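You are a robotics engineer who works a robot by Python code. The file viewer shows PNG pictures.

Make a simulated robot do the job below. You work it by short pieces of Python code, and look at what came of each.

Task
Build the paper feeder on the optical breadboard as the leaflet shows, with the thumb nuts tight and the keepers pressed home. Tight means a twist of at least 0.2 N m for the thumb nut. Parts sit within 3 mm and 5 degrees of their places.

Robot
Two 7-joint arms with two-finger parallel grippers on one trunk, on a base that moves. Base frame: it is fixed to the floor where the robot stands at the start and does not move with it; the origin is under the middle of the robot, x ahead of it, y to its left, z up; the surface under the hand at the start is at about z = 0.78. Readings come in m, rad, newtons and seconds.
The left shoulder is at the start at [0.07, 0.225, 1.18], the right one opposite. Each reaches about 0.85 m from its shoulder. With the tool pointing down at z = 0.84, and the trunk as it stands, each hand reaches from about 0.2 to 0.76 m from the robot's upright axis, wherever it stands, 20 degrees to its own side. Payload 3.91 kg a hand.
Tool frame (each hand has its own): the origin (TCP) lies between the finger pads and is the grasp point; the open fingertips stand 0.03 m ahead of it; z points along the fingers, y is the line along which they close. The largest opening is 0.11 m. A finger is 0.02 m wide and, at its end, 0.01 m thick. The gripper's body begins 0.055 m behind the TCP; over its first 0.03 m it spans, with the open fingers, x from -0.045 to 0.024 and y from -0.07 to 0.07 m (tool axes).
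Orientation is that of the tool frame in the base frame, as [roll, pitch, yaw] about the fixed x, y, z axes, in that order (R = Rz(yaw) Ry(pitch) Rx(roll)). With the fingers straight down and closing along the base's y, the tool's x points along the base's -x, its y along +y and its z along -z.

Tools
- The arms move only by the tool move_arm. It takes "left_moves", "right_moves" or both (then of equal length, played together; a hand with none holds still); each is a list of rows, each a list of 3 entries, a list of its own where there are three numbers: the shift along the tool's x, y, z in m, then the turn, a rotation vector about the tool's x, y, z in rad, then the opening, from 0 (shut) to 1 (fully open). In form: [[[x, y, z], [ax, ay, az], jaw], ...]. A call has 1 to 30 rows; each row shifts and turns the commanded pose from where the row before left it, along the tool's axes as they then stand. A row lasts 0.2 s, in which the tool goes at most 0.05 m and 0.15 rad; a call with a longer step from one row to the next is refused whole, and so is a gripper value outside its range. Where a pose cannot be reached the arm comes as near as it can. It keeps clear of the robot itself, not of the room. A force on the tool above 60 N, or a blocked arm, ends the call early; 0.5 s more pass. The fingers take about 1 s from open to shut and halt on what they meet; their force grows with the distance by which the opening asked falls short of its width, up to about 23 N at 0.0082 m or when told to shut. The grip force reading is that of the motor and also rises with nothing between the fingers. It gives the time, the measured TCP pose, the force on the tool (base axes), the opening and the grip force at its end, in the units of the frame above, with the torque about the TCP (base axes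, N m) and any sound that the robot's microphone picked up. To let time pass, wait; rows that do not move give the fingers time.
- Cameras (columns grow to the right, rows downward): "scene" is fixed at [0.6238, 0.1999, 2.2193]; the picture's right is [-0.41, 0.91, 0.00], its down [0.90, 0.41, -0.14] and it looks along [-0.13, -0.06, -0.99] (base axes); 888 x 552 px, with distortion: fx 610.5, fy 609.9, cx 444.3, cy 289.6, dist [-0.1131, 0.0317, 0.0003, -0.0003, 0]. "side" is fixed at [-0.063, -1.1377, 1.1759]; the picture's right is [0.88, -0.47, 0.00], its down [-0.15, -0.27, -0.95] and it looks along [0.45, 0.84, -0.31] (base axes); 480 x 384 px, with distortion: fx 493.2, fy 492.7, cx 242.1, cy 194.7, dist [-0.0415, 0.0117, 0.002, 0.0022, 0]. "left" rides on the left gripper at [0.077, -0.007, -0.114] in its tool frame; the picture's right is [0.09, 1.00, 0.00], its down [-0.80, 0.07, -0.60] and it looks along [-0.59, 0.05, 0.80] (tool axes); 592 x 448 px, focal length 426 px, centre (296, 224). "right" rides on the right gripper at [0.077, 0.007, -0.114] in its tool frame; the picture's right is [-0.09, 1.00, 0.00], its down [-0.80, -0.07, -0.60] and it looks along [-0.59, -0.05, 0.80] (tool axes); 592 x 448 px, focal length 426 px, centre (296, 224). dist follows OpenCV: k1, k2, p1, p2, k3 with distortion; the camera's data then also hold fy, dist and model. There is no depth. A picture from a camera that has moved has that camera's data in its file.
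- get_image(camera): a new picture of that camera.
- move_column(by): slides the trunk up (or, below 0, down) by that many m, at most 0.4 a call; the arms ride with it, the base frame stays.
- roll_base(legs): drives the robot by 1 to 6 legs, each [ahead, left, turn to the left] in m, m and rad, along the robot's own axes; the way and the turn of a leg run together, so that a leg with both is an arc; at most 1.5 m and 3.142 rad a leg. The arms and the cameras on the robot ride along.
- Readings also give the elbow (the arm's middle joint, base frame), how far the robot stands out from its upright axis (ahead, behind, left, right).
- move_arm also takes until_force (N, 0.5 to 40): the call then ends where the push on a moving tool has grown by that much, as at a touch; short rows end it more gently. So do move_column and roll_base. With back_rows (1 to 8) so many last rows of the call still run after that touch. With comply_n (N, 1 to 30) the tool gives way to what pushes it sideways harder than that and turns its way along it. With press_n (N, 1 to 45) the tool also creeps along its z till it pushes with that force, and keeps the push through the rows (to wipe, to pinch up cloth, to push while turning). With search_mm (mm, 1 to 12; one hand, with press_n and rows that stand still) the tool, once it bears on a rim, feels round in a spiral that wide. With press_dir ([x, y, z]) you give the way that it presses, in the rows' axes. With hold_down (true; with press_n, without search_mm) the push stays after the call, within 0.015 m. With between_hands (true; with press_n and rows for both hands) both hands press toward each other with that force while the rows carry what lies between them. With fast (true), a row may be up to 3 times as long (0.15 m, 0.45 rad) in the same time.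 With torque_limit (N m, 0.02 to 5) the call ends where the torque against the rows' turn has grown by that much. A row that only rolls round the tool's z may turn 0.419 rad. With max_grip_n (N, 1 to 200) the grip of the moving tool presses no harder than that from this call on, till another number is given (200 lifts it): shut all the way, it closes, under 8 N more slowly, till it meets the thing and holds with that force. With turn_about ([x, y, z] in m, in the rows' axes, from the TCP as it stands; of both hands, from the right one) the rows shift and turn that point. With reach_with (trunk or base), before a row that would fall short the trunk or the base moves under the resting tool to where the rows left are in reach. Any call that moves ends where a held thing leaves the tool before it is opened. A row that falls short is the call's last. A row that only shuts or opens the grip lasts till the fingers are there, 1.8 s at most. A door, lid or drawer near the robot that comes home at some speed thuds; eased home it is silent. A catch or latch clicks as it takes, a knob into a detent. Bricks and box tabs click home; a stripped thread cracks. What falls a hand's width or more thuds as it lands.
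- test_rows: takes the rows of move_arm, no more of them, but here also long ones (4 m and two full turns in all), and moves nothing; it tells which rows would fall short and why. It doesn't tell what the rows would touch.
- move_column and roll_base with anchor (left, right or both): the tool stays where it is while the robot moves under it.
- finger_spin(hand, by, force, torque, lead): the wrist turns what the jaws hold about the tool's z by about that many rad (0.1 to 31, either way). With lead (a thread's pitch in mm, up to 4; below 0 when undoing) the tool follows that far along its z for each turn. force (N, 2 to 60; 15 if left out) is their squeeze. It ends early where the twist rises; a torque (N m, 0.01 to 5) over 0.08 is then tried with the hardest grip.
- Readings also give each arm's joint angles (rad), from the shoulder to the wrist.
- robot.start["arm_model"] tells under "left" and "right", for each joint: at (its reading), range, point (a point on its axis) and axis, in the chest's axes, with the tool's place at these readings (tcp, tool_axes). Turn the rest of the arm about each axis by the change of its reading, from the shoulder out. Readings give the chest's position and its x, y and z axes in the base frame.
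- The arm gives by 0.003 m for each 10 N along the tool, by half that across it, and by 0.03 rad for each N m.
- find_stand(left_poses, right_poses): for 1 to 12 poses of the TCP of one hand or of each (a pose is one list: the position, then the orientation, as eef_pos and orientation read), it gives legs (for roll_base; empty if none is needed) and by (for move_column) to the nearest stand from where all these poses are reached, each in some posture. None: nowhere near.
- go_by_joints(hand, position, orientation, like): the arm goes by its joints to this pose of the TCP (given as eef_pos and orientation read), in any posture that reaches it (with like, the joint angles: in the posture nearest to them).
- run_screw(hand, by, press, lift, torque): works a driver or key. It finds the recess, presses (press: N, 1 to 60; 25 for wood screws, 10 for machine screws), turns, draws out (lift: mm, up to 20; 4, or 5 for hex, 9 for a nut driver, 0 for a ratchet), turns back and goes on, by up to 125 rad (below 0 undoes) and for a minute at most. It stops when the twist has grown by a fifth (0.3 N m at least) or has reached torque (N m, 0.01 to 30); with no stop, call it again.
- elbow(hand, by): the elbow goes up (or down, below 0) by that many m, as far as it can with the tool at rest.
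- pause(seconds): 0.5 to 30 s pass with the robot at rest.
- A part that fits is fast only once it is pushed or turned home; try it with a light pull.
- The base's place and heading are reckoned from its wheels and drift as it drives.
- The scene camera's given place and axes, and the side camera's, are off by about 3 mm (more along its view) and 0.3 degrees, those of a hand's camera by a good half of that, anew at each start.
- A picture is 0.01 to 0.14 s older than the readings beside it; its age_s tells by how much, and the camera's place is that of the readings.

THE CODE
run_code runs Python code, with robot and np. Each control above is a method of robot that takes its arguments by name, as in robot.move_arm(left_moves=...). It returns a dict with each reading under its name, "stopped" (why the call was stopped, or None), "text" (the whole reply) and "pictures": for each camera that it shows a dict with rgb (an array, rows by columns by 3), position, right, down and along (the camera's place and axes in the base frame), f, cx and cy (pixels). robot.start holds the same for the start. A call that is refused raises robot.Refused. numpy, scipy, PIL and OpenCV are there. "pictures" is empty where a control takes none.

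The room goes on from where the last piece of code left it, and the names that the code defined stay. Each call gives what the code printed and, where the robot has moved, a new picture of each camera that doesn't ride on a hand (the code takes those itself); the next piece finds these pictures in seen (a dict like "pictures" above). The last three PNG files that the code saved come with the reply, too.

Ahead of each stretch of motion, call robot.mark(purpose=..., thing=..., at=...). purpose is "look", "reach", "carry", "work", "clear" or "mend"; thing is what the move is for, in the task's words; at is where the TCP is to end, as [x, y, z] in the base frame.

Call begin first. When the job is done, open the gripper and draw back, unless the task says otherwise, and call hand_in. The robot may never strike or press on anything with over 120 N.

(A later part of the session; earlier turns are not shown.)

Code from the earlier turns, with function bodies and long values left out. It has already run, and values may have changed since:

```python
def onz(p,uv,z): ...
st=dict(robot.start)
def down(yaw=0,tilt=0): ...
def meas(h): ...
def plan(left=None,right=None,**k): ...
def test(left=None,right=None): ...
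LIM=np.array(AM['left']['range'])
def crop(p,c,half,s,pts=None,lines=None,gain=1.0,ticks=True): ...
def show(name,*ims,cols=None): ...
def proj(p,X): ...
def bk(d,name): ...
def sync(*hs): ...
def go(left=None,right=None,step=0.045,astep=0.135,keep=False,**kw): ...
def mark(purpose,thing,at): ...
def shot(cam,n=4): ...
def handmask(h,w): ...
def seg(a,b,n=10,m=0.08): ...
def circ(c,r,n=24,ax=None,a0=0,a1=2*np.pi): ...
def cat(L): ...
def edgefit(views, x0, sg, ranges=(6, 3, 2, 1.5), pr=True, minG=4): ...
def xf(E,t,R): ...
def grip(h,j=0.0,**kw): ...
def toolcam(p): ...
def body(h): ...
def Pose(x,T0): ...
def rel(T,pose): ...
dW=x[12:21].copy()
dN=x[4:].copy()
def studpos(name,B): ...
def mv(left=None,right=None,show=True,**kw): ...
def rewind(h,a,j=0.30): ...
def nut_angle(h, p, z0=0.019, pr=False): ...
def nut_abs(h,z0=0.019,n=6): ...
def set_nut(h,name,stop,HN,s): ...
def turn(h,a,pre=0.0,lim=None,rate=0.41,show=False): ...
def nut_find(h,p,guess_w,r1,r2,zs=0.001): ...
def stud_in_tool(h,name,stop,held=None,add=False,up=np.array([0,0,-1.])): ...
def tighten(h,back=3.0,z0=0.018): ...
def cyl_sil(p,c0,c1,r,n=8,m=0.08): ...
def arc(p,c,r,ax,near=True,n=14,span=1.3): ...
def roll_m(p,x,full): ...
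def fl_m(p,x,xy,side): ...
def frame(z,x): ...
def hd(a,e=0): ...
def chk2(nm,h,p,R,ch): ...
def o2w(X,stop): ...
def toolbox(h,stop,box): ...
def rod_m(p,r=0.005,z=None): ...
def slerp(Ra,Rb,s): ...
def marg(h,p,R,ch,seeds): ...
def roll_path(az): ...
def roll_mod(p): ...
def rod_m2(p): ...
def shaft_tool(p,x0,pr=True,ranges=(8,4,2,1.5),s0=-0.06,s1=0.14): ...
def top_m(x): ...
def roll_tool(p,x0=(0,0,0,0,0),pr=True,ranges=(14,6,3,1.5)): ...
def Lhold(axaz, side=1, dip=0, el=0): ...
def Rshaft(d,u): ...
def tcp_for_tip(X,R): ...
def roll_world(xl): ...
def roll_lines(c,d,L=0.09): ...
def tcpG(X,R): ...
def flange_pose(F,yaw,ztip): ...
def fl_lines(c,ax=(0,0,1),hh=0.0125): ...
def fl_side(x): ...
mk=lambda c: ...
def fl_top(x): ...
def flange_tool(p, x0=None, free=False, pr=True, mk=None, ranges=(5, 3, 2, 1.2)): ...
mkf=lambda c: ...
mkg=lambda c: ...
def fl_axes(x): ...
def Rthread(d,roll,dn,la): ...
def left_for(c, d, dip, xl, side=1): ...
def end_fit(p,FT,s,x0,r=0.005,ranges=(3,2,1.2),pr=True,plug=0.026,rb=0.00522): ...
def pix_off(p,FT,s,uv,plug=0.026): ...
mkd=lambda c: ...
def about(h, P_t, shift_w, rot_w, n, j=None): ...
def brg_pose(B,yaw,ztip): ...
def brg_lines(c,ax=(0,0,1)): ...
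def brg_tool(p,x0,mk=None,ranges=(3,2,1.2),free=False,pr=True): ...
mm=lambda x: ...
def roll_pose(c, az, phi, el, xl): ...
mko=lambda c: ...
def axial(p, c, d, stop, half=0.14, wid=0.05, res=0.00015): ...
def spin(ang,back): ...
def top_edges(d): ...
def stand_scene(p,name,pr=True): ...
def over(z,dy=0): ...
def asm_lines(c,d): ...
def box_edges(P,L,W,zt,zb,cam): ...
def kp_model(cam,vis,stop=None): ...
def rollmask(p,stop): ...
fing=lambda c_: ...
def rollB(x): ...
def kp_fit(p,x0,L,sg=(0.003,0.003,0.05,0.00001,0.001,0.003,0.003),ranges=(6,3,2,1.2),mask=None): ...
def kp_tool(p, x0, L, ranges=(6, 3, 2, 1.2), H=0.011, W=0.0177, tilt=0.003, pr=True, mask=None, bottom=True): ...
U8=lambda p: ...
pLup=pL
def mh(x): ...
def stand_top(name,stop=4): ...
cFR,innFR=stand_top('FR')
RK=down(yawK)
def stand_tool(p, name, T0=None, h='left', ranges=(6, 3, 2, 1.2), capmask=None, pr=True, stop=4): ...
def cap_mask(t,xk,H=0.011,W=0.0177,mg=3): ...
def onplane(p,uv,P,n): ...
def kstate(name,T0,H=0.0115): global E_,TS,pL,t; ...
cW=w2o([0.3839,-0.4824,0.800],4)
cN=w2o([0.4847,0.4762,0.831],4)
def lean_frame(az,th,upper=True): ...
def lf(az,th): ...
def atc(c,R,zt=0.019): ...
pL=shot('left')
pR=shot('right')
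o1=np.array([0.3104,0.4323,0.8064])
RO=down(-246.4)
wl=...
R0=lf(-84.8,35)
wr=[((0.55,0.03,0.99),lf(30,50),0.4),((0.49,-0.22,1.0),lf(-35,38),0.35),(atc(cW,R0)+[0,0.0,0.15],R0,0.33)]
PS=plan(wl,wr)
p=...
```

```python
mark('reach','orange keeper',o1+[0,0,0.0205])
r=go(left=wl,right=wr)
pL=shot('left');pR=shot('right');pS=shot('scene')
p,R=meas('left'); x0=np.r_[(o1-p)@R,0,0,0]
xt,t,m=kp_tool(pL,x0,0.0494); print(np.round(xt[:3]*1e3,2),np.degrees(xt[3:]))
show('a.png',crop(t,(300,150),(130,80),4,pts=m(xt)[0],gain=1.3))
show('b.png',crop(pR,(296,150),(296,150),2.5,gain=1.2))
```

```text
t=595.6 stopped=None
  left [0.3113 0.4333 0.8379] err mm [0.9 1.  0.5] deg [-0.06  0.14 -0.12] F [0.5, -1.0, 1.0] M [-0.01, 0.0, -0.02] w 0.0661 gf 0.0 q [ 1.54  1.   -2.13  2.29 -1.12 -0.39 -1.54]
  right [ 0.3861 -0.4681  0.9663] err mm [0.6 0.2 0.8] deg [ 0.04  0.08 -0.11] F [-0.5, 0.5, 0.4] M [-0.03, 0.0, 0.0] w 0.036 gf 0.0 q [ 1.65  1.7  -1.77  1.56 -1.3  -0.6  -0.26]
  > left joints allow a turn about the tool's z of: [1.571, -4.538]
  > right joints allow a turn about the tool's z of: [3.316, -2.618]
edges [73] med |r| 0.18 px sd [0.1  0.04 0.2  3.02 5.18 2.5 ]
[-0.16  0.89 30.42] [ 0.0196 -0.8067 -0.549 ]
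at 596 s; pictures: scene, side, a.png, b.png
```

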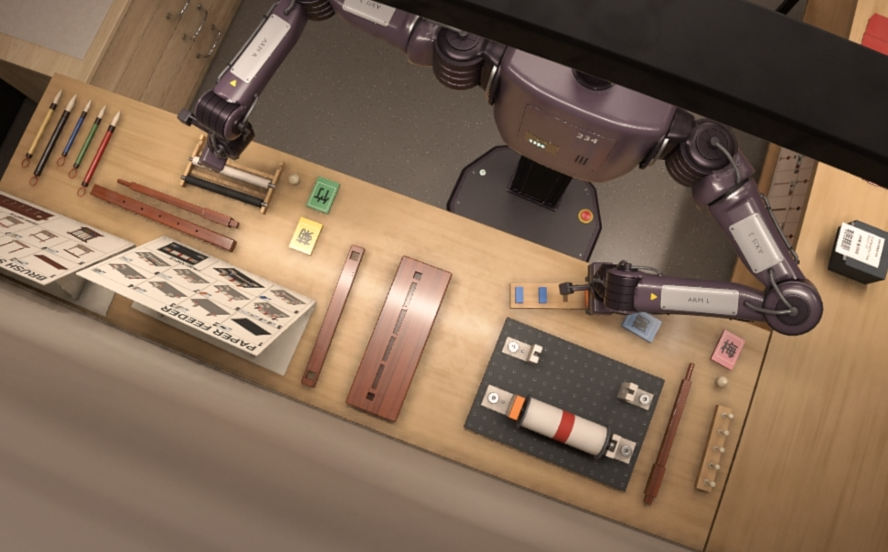

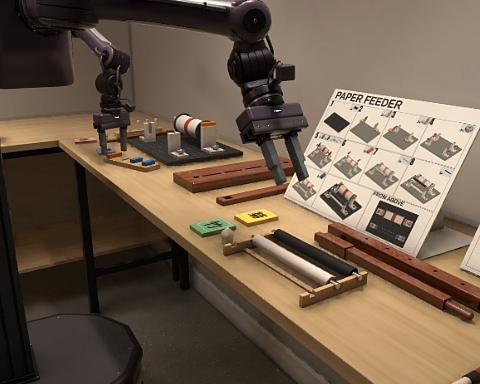

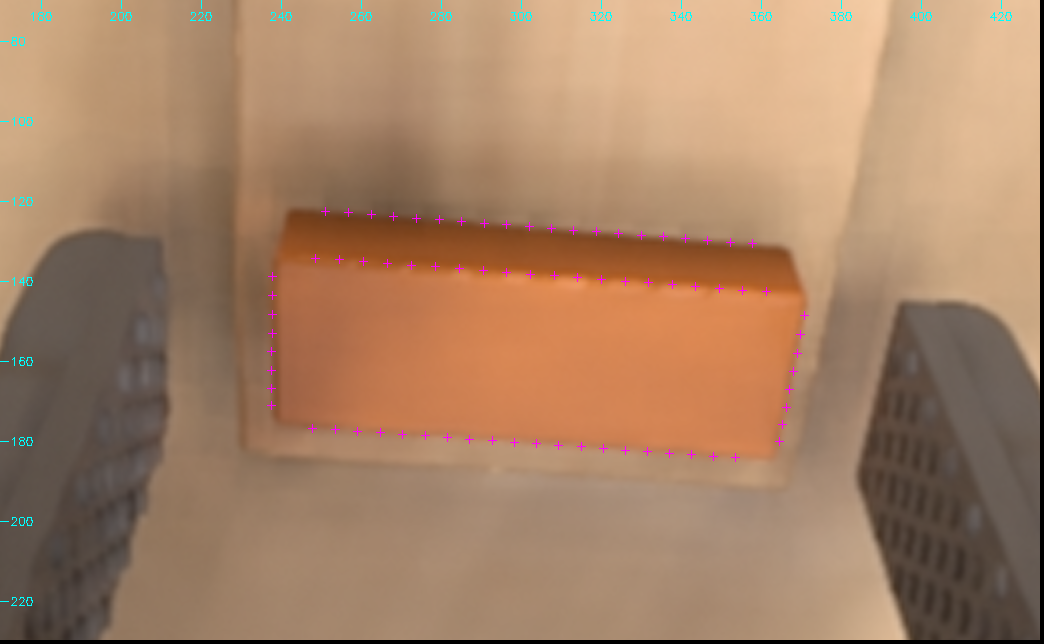

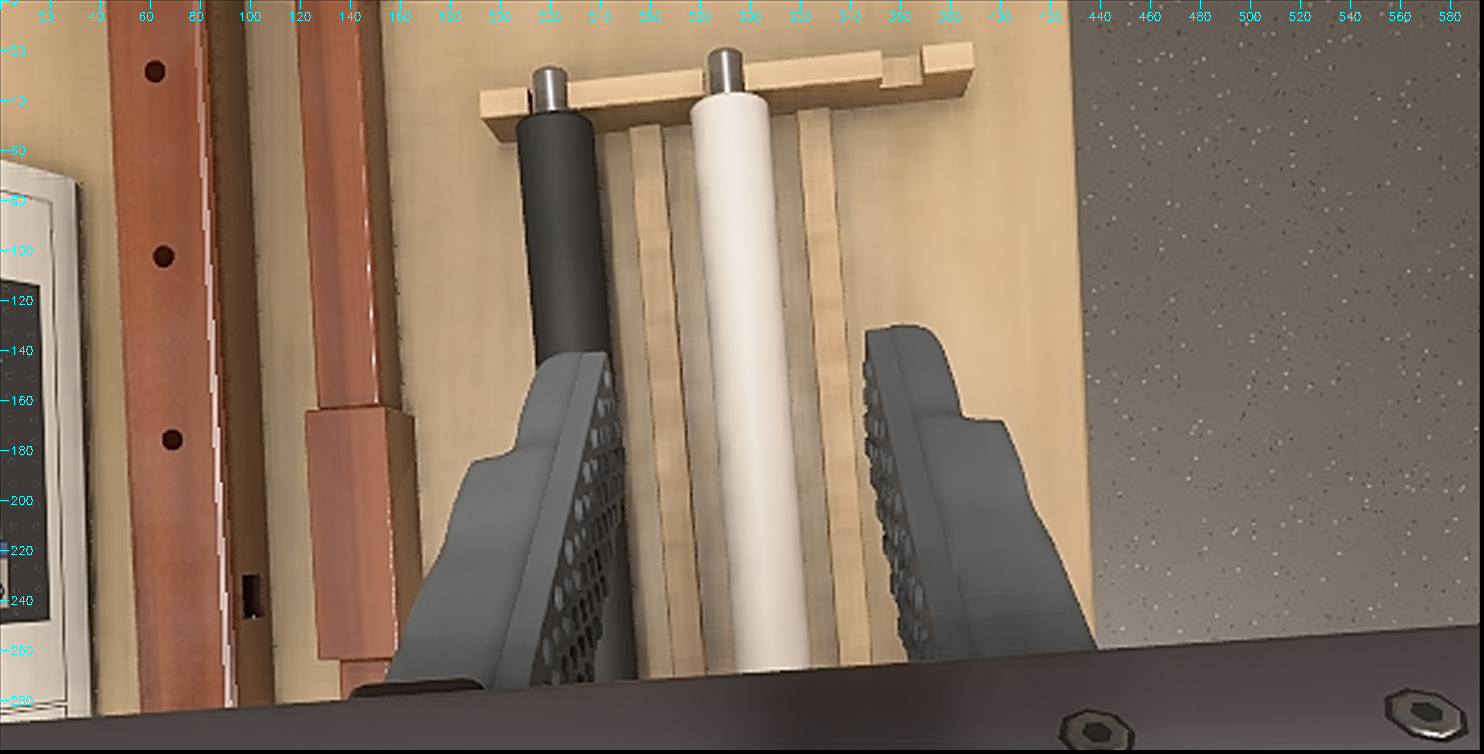

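```python
RACK2=pR
r=mv(left=[[[xt[0]+0.0003,xt[1],0.006],[0,0,0],0.56],[[0,0,xt[2]-0.0205-0.006],[0,0,0],0.54]],until_force=8)
pL=shot('left')
x1,t,m=kp_tool(pL,np.array([0,0,0.0205,0,0,xt[5]]),0.0494); print(np.round(x1[:3]*1e3,2),np.degrees(x1[3:]))
if abs(x1[1])<0.0025 and abs(x1[0])<0.0025 and 0.0185<x1[2]<0.023:
    r=grip('left',0.0)
    pL=shot('left')
    x2,t,m=kp_tool(pL,x1*[1,0.5,1,0,0,0],0.0494); print(np.round(x2[:3]*1e3,2),np.degrees(x2[3:]))
    show('a.png',crop(t,(300,160),(100,55),5,pts=m(x2)[0],gain=1.3))
    cFL,innFL=stand_top('FL')
    sync(); p=meas('left')[0]
    tgt=cFL+innFL*0.001+[0,0,0.010+0.008+0.018]-RK@x2[:3]; print(tgt)
    way=[(p+[0,0,0.02],None,0.0,0.012),(p+[0.02,0.01,0.075],down(-249),0.0),((0.43,0.51,0.945),down(-256),0.0),((0.53,0.58,0.952),down(-264),0.0),(tgt+[-0.025,0,0.005],RK,0.0),(tgt,RK,0.0,0.02)]
    r=test(left=way)
```

```text
t=596.5 stopped=None
  left [0.31   0.4321 0.8284] err mm [-0.5 -0.7  0.4] deg [-0.05 -0.02  0.  ] F [0.5, -0.7, -0.6] M [0.01, 0.0, 0.02] w 0.0587 gf 0.0 q [ 1.54  0.98 -2.17  2.27 -1.07 -0.4  -1.56]
  right [ 0.3857 -0.4678  0.9668] err mm [-0.4  0.3  0.5] deg [0. 0. 0.] F [-0.1, -0.9, -0.3] M [-0.01, 0.04, -0.04] w 0.036 gf 0.0 q [ 1.65  1.7  -1.76  1.56 -1.31 -0.6  -0.26]
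  > left joints allow a turn about the tool's z of: [1.571, -4.538]
edges [71] med |r| 0.20 px sd [0.12 0.06 0.23 3.15 5.08 2.54]
[-0.56 -0.13 20.47] [ 0.0342 -1.1022 -0.2777]
t=597.9 stopped=None
  left [0.3106 0.4323 0.8284] err mm [ 0.1 -0.5  0.4] deg [0.06 0.15 0.  ] F [-0.7, 0.3, 0.8] M [0.0, -0.03, -0.02] w 0.0488 gf 23.1 q [ 1.54  0.98 -2.17  2.27 -1.08 -0.4  -1.55]
  right [ 0.3858 -0.468   0.9666] err mm [-0.3  0.1  0.3] deg [0. 0. 0.] F [-0.6, -0.1, 0.4] M [-0.02, 0.0, -0.01] w 0.036 gf 0.1 q [ 1.65  1.7  -1.76  1.56 -1.31 -0.6  -0.26]
  > left joints allow a turn about the tool's z of: [1.571, -4.538]
edges [75] med |r| 0.23 px sd [0.11 0.05 0.21 3.3  5.61 2.71]
[-1.12  0.11 21.57] [ 0.0471 -1.0757 -0.4154]
[0.609  0.5962 0.9388]
every row is in reach
at 598 s; pictures: scene, side, a.png
```

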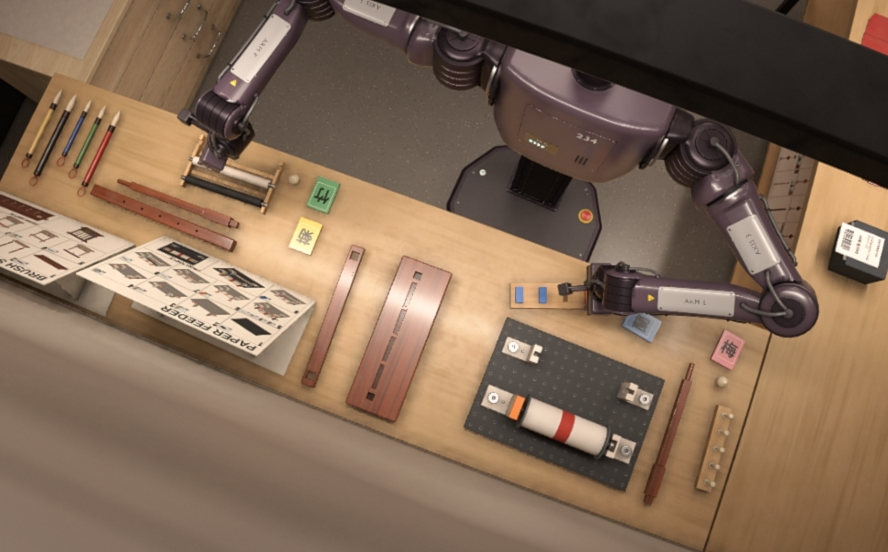

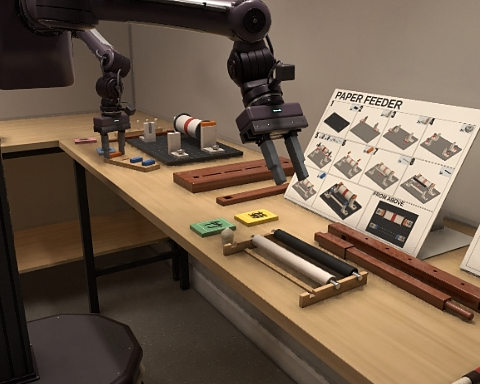

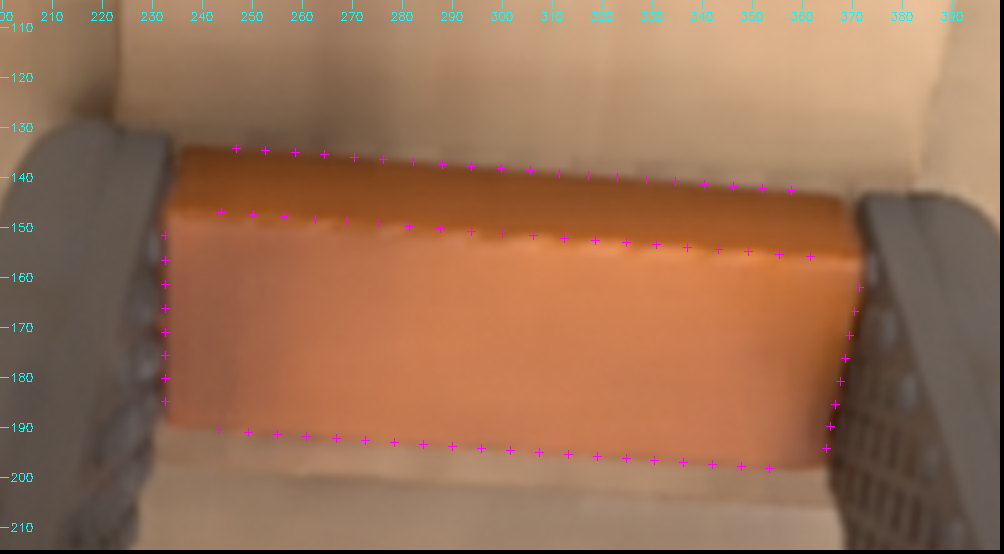

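```python
xK=np.array([-0.0006,0.0002,0.0205,0,-0.005,-0.005])
mark('carry','orange keeper',cFL+[0,0,0.010]-RK@xK[:3])
r=go(left=way)
pL=shot('left')
c,inn=stand_top('FL'); T0=rel((c,np.c_[-inn,np.cross([0,0,1],-inn),[0,0,1]]),pL['raw']['tool']); print(T0)
d_=dW; b=lambda n:np.array(bk(d_,n))-[-d_[1]-d_[2]/2,0,d_[5]]
t=toolcam(pL['raw'])
L_=[np.array([T0[0]+T0[1]@b(n) for n in ['to+','ti+','si+','sb+','sb-','si-','ti-','to-','to+']])]
show('a.png',crop(t,(300,125),(110,90),5,lines=L_,gain=1.3))
```

```text
t=601.2 stopped=None
  left [0.6092 0.5964 0.9375] err mm [ 0.2  0.2 -1.3] deg [ 0.06 -0.15  0.28] F [-0.7, -0.6, 0.6] M [0.0, -0.06, 0.01] w 0.0488 gf 22.8 q [ 1.76  0.73 -2.08  1.1  -1.28  0.29 -2.72]
  right [ 0.3858 -0.4678  0.9668] err mm [0.  0.2 0.2] deg [0. 0. 0.] F [-1.3, -0.1, -0.5] M [0.01, -0.05, 0.01] w 0.036 gf 0.0 q [ 1.68  1.71 -1.79  1.57 -1.3  -0.61 -0.27]
  > left joints allow a turn about the tool's z of: [0.524, -5.76]
(array([-0.0019,  0.0005,  0.0562]), array([[-1.    , -0.005 , -0.001 ],
       [-0.005 ,  1.    , -0.0026],
       [ 0.001 , -0.0026, -1.    ]]))
at 601 s; pictures: scene, side, a.png
```

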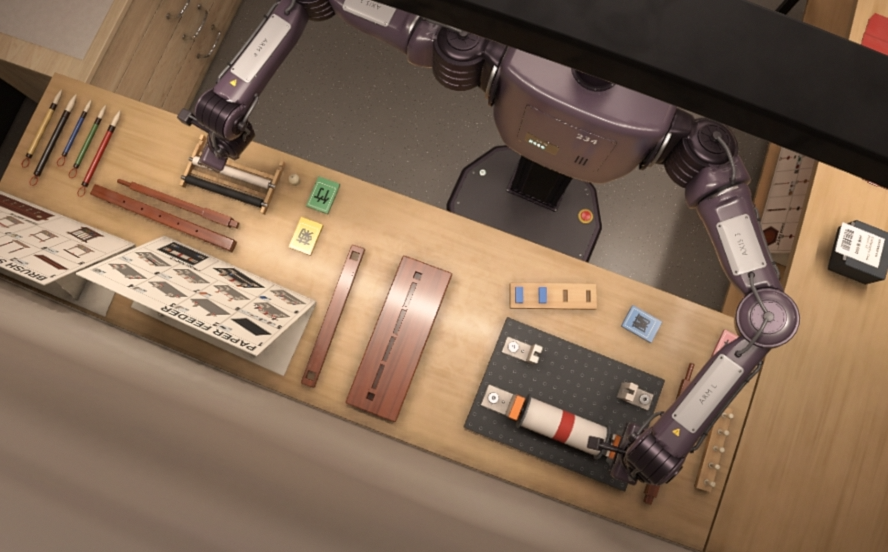

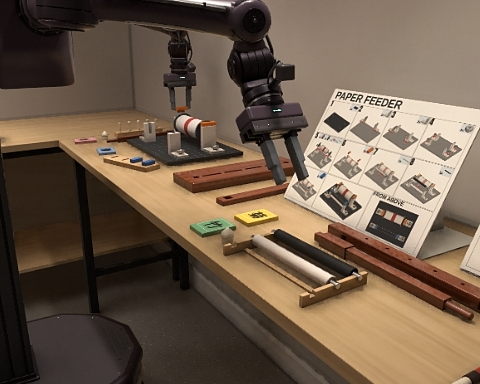

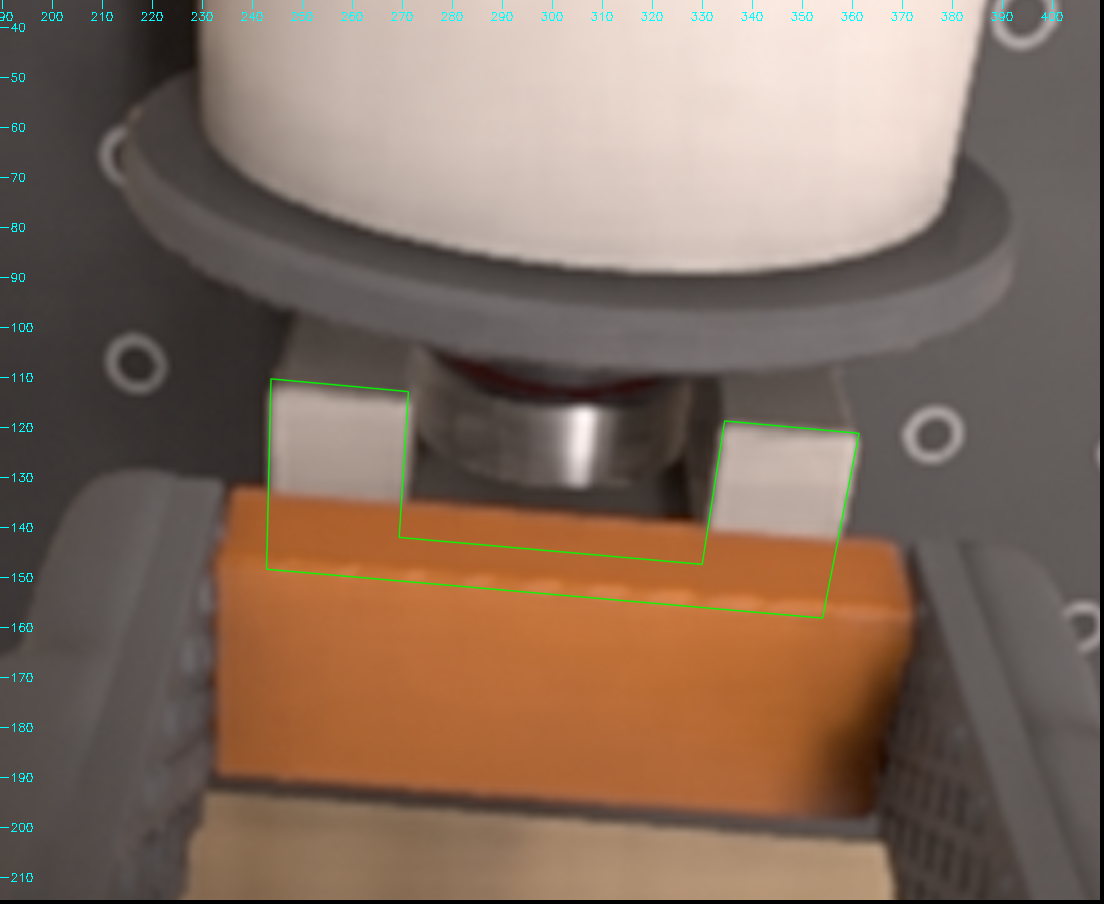

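```python
def stand_in(p,name,T0,xk,h='left',ranges=(4,2,1.2),H=0.011,sz=0.0007,side=False):
    d_=dW if name[0]=='F' else dN; b=lambda n:np.array(bk(d_,n))-[-d_[1]-d_[2]/2,0,d_[5]]
    L=[('ti+','si+',8,0.15),('ti-','si-',8,0.15),('ti+','to+',12,0.08),('ti-','to-',12,0.08),('si+','sb+',10,0.1),('si-','sb-',10,0.1)]
    if side: L+=[('ti+','bi+',16,0.05),('ti-','bi-',16,0.05),('bi+','bi-',12,0.1)]
    Ed=cat([seg(b(a),b(c_),n,m_) for a,c_,n,m_ in L])
    t=toolcam(p['raw']); m=lambda x:xf(Ed,*Pose(x,T0)); cm=cap_mask(t,xk,H=H,mg=2)
    x=edgefit([(t,m,lambda c:body(h)(c) and cm(c))],np.zeros(6),[.003,.003,sz,.002,.002,.01],ranges=ranges)
    T=Pose(x,T0); print('stand - keeper (tool mm)',np.round((T[0]-xk[:3])*1e3,2),'yaw %.2f'%np.degrees(np.arctan2(-T[1][0,1],T[1][1,1])))
    return T,t,m(x)
TS,t,E_=stand_in(pL,'FL',T0,xK)
x_,_,m=kp_tool(pL,xK,0.0494,ranges=(1.5,1.2)); print(np.round(x_[:3]*1e3,2),np.degrees(x_[3:]))
d=TS[0]-xK[:3]; gap=d[2]-0.018; print(gap)
s=np.array([d[0]+0.001,d[1],gap-0.002])
p0=meas('left')[0]
r=mv(left=[[[s[0],s[1],s[2]*0.45],[0,0,0],0.0],[[0,0,s[2]*0.35],[0,0,0],0.0],[[0,0,s[2]*0.2],[0,0,0],0.0]],until_force=5)
s=(meas('left')[0]-p0)@meas('left')[1];print(s)
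pL=shot('left')
TS,t,E_=stand_in(pL,'FL',(TS[0]-s,TS[1]),xK)
show('a.png',crop(t,(300,140),(95,65),6,pts=np.r_[E_[0],m(xK)[0]],gain=1.3))
```

```text
edges [42] med |r| 0.28 px sd [0.13 0.04 0.29 2.   2.   3.35]
stand - keeper (tool mm) [-1.7   0.4  35.55] yaw -0.47
edges [73] med |r| 0.20 px sd [0.17 0.05 0.31 3.14 3.4  2.66]
[-0.6   0.47 20.88] [ 0.0371 -0.3702 -0.1459]
0.01754619944657793
t=602.3 stopped=None
  left [0.609  0.5979 0.9232] err mm [0.2 0.8 1.2] deg [0. 0. 0.] F [-0.7, 0.2, 0.1] M [0.02, 0.0, 0.0] w 0.0488 gf 22.8 q [ 1.73  0.72 -2.08  1.09 -1.25  0.29 -2.72]
  right [ 0.386  -0.468   0.9666] err mm [ 0.2 -0.2 -0.2] deg [0. 0. 0.] F [-0.3, -0.7, 0.4] M [0.01, 0.0, -0.01] w 0.036 gf 0.0 q [ 1.68  1.71 -1.79  1.56 -1.3  -0.61 -0.27]
  > left joints allow a turn about the tool's z of: [0.524, -5.76]
[-0.0015  0.0002  0.0143]
edges [24] med |r| 0.20 px sd [0.17 0.06 0.37 2.01 2.   3.3 ]
stand - keeper (tool mm) [ 0.22  0.11 20.98] yaw 0.04
at 602 s; pictures: scene, side, a.png
```

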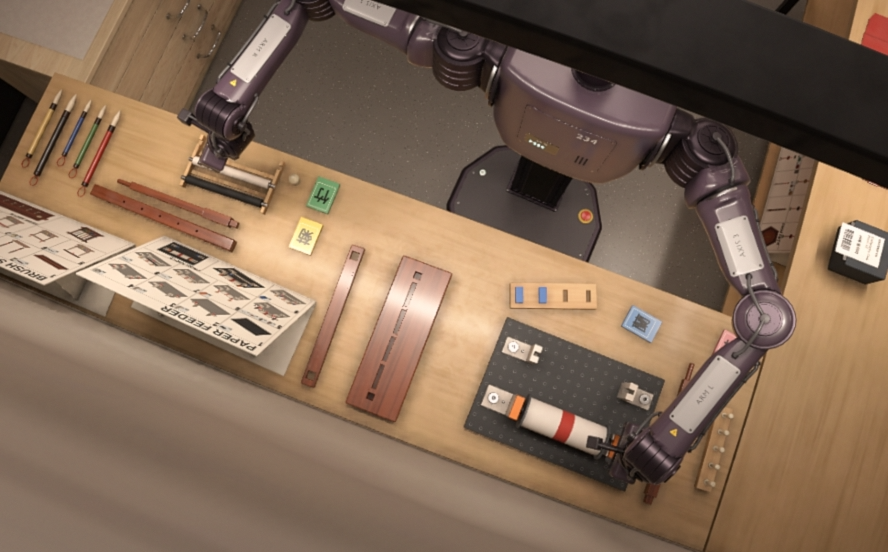

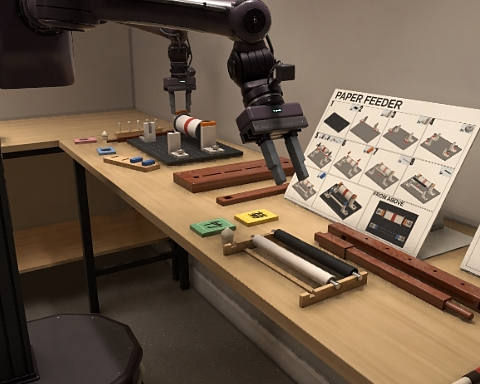

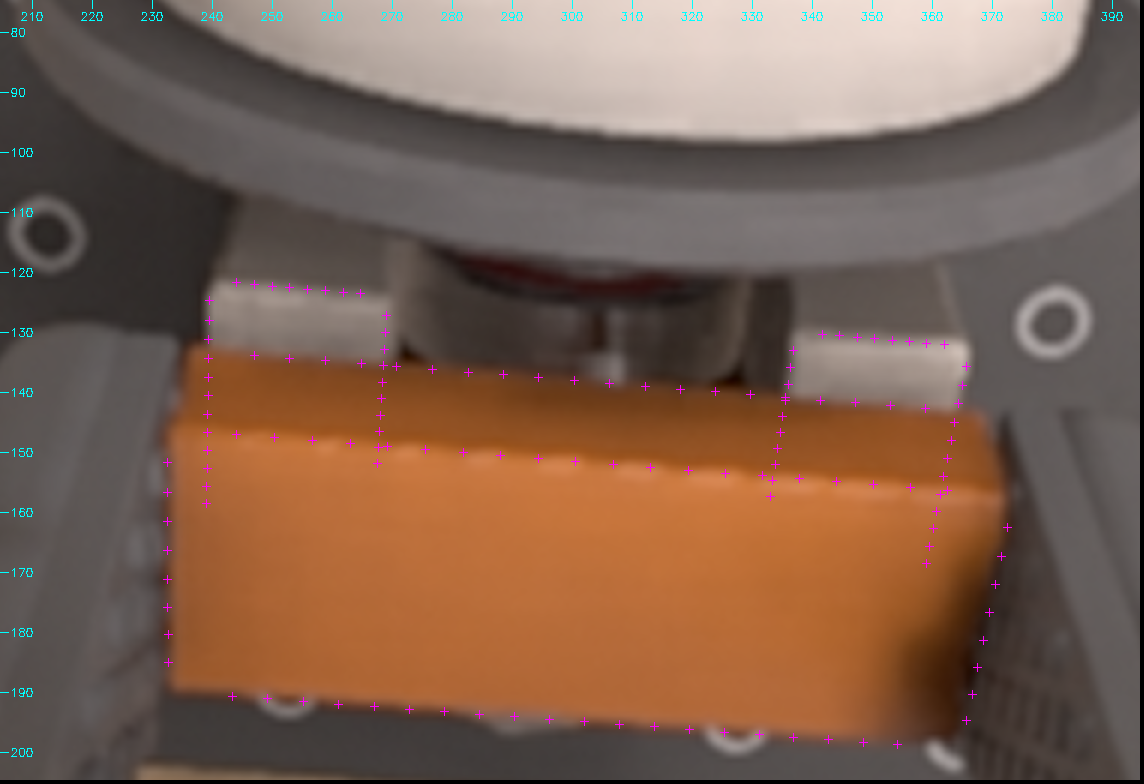

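```python
p0=meas('left')[0]
mark('work','orange keeper',p0-[0,0,0.011])
r=mv(left=[[[0.0008,0,0],[0,0,0],0.0]]+[[[0,0,0],[0,0,0],0.0]]*6,press_n=6)
s=(meas('left')[0]-p0)@meas('left')[1];print(s)
pL=shot('left')
TS,t,E_=stand_in(pL,'FL',(TS[0]-s,TS[1]),xK)
show('a.png',crop(t,(300,140),(95,65),6,pts=np.r_[E_[0],m(xK)[0]],gain=1.3))
```

```text
t=604.1 stopped=None
  left [0.6085 0.5974 0.9142] err mm [-0.5  0.3 -9. ] deg [-0.01  0.11  0.  ] F [-1.5, 2.5, 8.3] M [0.03, 0.18, -0.09] w 0.0488 gf 22.8 q [ 1.7   0.71 -2.08  1.07 -1.24  0.28 -2.72]
  right [ 0.3856 -0.4678  0.9668] err mm [-0.4  0.2  0.2] deg [ 0.01 -0.09  0.07] F [0.7, -0.2, -0.4] M [0.01, -0.01, -0.02] w 0.036 gf 0.2 q [ 1.68  1.7  -1.79  1.56 -1.3  -0.61 -0.27]
  > left joints allow a turn about the tool's z of: [0.524, -5.76]
  > heard: snap
[0.0005 0.0005 0.009 ]
numpy/_core/fromnumeric.py:3860: RuntimeWarning: Mean of empty slice.
  return _methods._mean(a, axis=axis, dtype=dtype,
numpy/_core/_methods.py:144: RuntimeWarning: invalid value encountered in scalar divide
  ret = ret.dtype.type(ret / rcount)
edges [0] med |r| nan px sd [ 3.   3.   0.7  2.   2.  10. ]
stand - keeper (tool mm) [-0.27 -0.41 11.98] yaw 0.04
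at 604 s; pictures: scene, side, a.png
```

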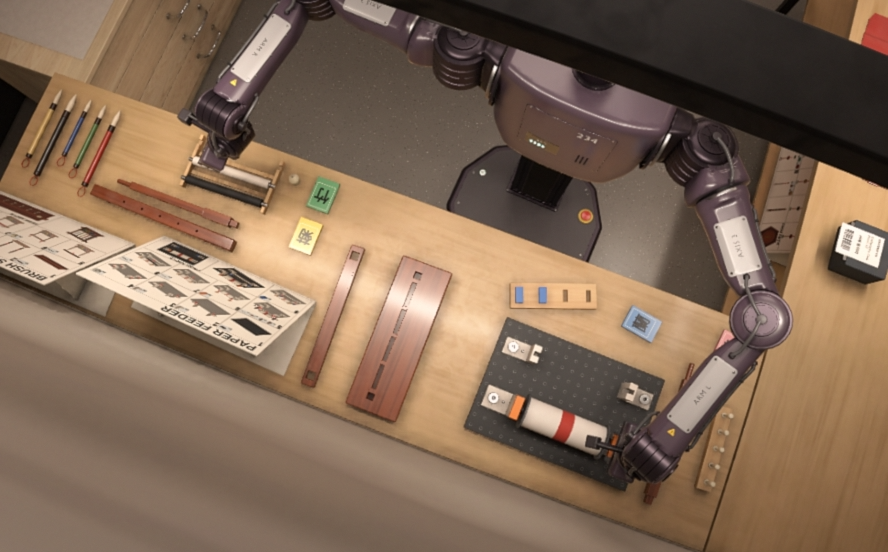

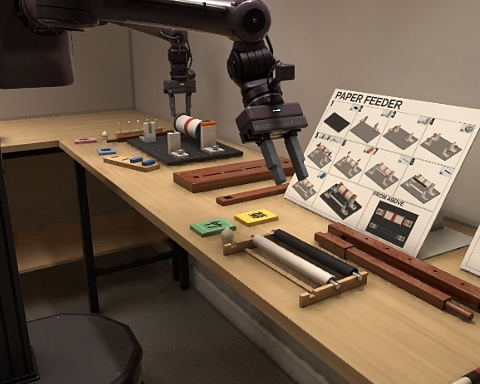

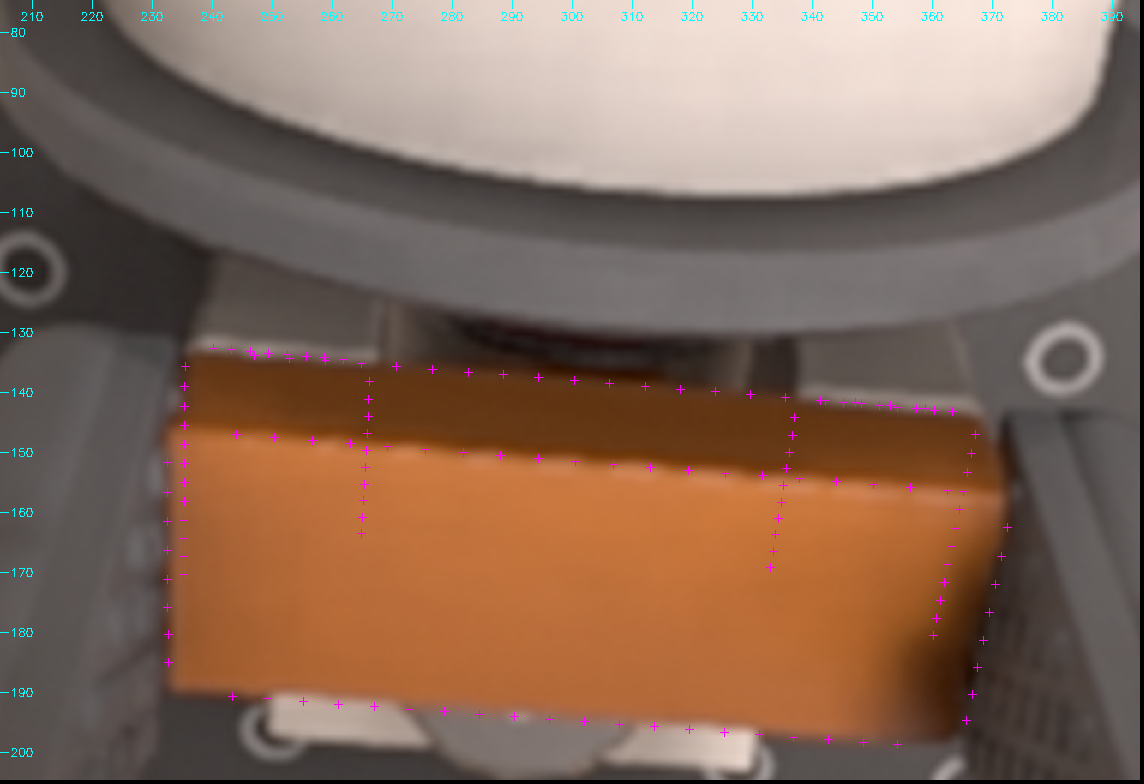

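```python
p0=meas('left')[0]
r=mv(left=[[[0,0,0],[0,0,0],0.0]]*3,press_n=14)
print('sank',(meas('left')[0]-p0)*1e3)
p1=meas('left')[0]; F=st['left_wrist_force'][2]
r=mv(left=[[[0,0,-0.003],[0,0,0],0.0]]*3+[[[0,0,0],[0,0,0],0.0]]*1,until_force=float(F+4))
print('rose',(meas('left')[0]-p1)*1e3)
pL=shot('left')
show('a.png',crop(pL,(300,140),(95,65),6,gain=1.3))
```

```text
t=604.9 stopped=None
  left [0.6085 0.5974 0.9142] err mm [0. 0. 0.] deg [ 0.11  0.01 -0.  ] F [-2.0, 4.3, 15.0] M [0.04, 0.21, -0.09] w 0.0488 gf 23.1 q [ 1.7   0.71 -2.08  1.06 -1.24  0.29 -2.73]
  right [ 0.3833 -0.4677  0.9663] err mm [-2.3  0.1 -0.5] deg [ 0.11  0.06 -0.03] F [0.6, 0.6, -0.3] M [0.0, -0.01, 0.02] w 0.036 gf 0.1 q [ 1.68  1.7  -1.79  1.56 -1.3  -0.61 -0.27]
  > left joints allow a turn about the tool's z of: [0.524, -5.934]
sank [0. 0. 0.]
t=606.0 stopped=None
  left [0.6086 0.5974 0.9142] err mm [ 0.1  0.  -9. ] deg [0. 0. 0.] F [-1.3, 2.7, -5.3] M [0.02, 0.02, -0.03] w 0.0488 gf 22.6 q [ 1.71  0.72 -2.08  1.08 -1.24  0.28 -2.72]
  right [ 0.3853 -0.4659  0.9682] err mm [2.  1.8 1.9] deg [-0.07  0.09 -0.07] F [-0.5, -1.3, 0.9] M [-0.01, -0.01, -0.02] w 0.036 gf 0.1 q [ 1.68  1.71 -1.79  1.57 -1.3  -0.61 -0.27]
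  > left joints allow a turn about the tool's z of: [0.524, -5.76]
rose [0.1 0.  0. ]
at 606 s; pictures: scene, side, a.png
```

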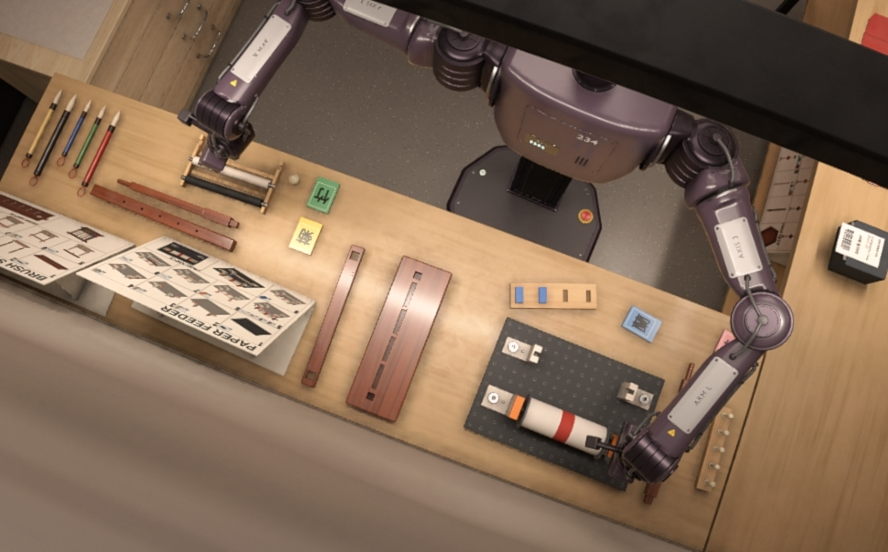

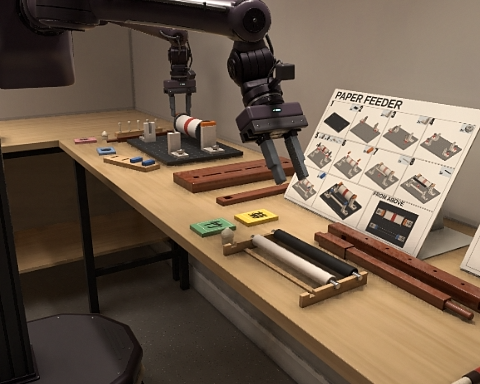

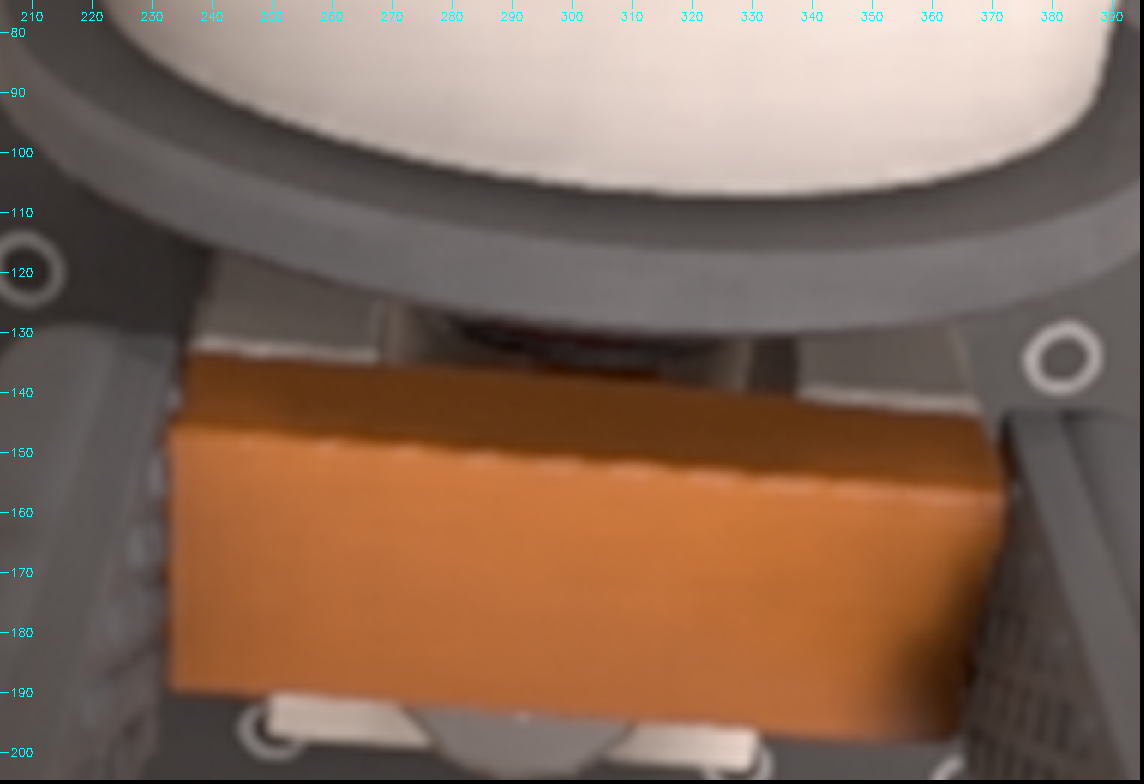

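```python
pR=shot('right');RACK3=pR
def roller_m(p,far_only=True,s0=0.0):
    # x: tip x,y,z ; azimuth of direction tip->centre ; body radius ; journal length ; slope
    def m(x):
        a=np.array(x[:3]);d=np.array([np.cos(x[3]),np.sin(x[3]),x[6]]);d/=np.linalg.norm(d)
        L=cyl_sil(p,a+d*(x[5]+0.004),a+d*0.2,x[4],n=50,m=0.01)+cyl_sil(p,a+d*0.002,a+d*0.007,0.005,n=4,m=0.0)
        for c,r_ in((a+d*0.0003,0.0042),(a+d*x[5],x[4]-0.0003)):
            X,Xt=circ(c,r_,40,d);k=(X[:,2]>c[2]+r_*0.55);L.append((X[k],Xt[k]))
        return cat(L)
    return m
hm=handmask('right',st['right_grip_width'])
RW={}
for nm,uv in(('white',(289.5,21.5)),('black',(219.5,29))):
    a=onz(pR,uv,0.800);m=roller_m(pR)
    x=edgefit([(pR,m,hm)],[*a,np.radians(95.2),0.011,0.015,0],[0.003,0.003,0.00001,0.02,0.002,0.003,0.00001],ranges=(6,3,2,1.2));RW[nm]=x
    print(nm,np.round(x[:3],4),np.degrees(x[3]),np.round(x[4:6]*1e3,2))
show('a.png',crop(pR,(290,90),(115,90),5,pts=np.r_[m(RW['white'])[0],m(RW['black'])[0]],gain=1.1))
```

```text
edges [116] med |r| 0.23 px sd [0.08 0.17 0.01 0.78 0.04 0.19 0.01]
white [ 0.4021 -0.5974  0.8   ] 95.30449031051806 [10.22 15.04]
edges [62] med |r| 0.15 px sd [0.07 0.07 0.01 1.11 0.06 0.13 0.01]
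black [ 0.4518 -0.5928  0.8   ] 95.31873664494935 [10.95 15.04]
at 606 s; pictures: a.png
```

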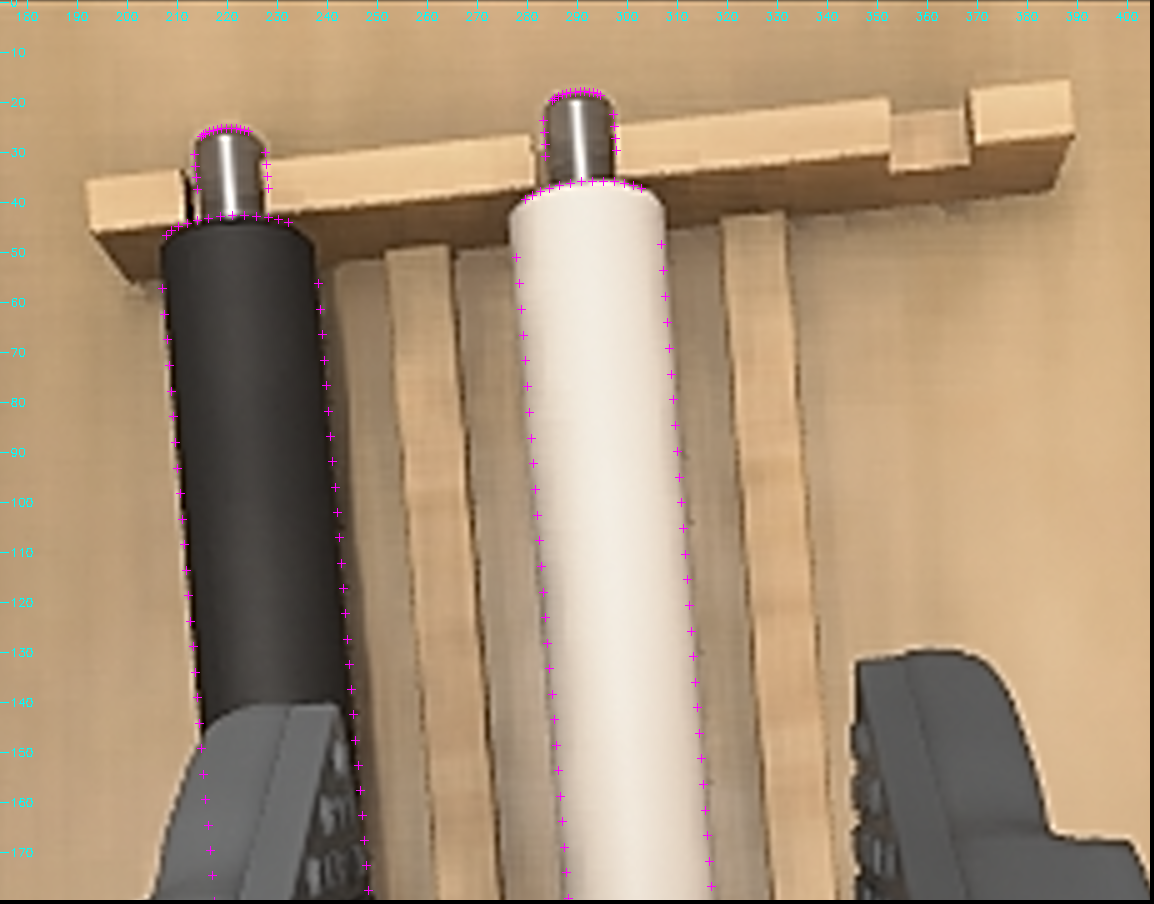

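```python
p,R=meas('left')
mark('clear','orange keeper',p+[0,0,0.035])
r=mv(left=[[[0,0,0.002],[0,0,0],0.6],[[0,0,0],[0,0,0],0.6],[[0,0,-0.012],[0,0,0],0.6],[[0,0,-0.023],[0,0,0],0.6]])
pL=shot('left')
show('a.png',crop(pL,(300,110),(120,100),4,gain=1.3),crop(pLup,(300,60),(120,60),4,gain=1.2))
LR=0.235
def rc(nm): x=RW[nm];d=hd(np.degrees(x[3]));return x[:3]+d*LR/2,np.degrees(x[3])-180
cW_,azW=rc('white');print(cW_,azW)
R0=lf(azW,35)
b1=np.array([0.3528,0.3337,0.8064])
sync()
wl=[((0.53,0.54,0.958),down(-262),0.55),((0.39,0.37,0.925),down(-250),0.5),(b1+[0.004,0.004,0.065],RO,0.49),(b1+[0,0,0.033],RO,0.49,0.02)]
wr=[(atc(cW_,R0,0.020)+[0,0,0.045],R0,0.33,0.02)]
r=test(left=wl,right=wr)
```

```text
t=607.2 stopped=None
  left [0.6072 0.5959 0.9504] err mm [-1.4 -1.4  3.2] deg [-0.45 -0.25  0.  ] F [-0.6, 0.2, -0.3] M [0.01, 0.02, -0.01] w 0.0661 gf 0.1 q [ 1.8   0.73 -2.11  1.13 -1.28  0.32 -2.71]
  right [ 0.3839 -0.4678  0.967 ] err mm [-1.4 -1.9 -1.2] deg [0. 0. 0.] F [-0.1, 0.4, -0.2] M [-0.02, 0.02, 0.02] w 0.036 gf 0.1 q [ 1.68  1.71 -1.79  1.57 -1.31 -0.61 -0.27]
  > left joints allow a turn about the tool's z of: [0.524, -5.76]
[ 0.3913 -0.4804  0.8   ] -84.69550968948194
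every row is in reach
at 607 s; pictures: scene, side, a.png
```

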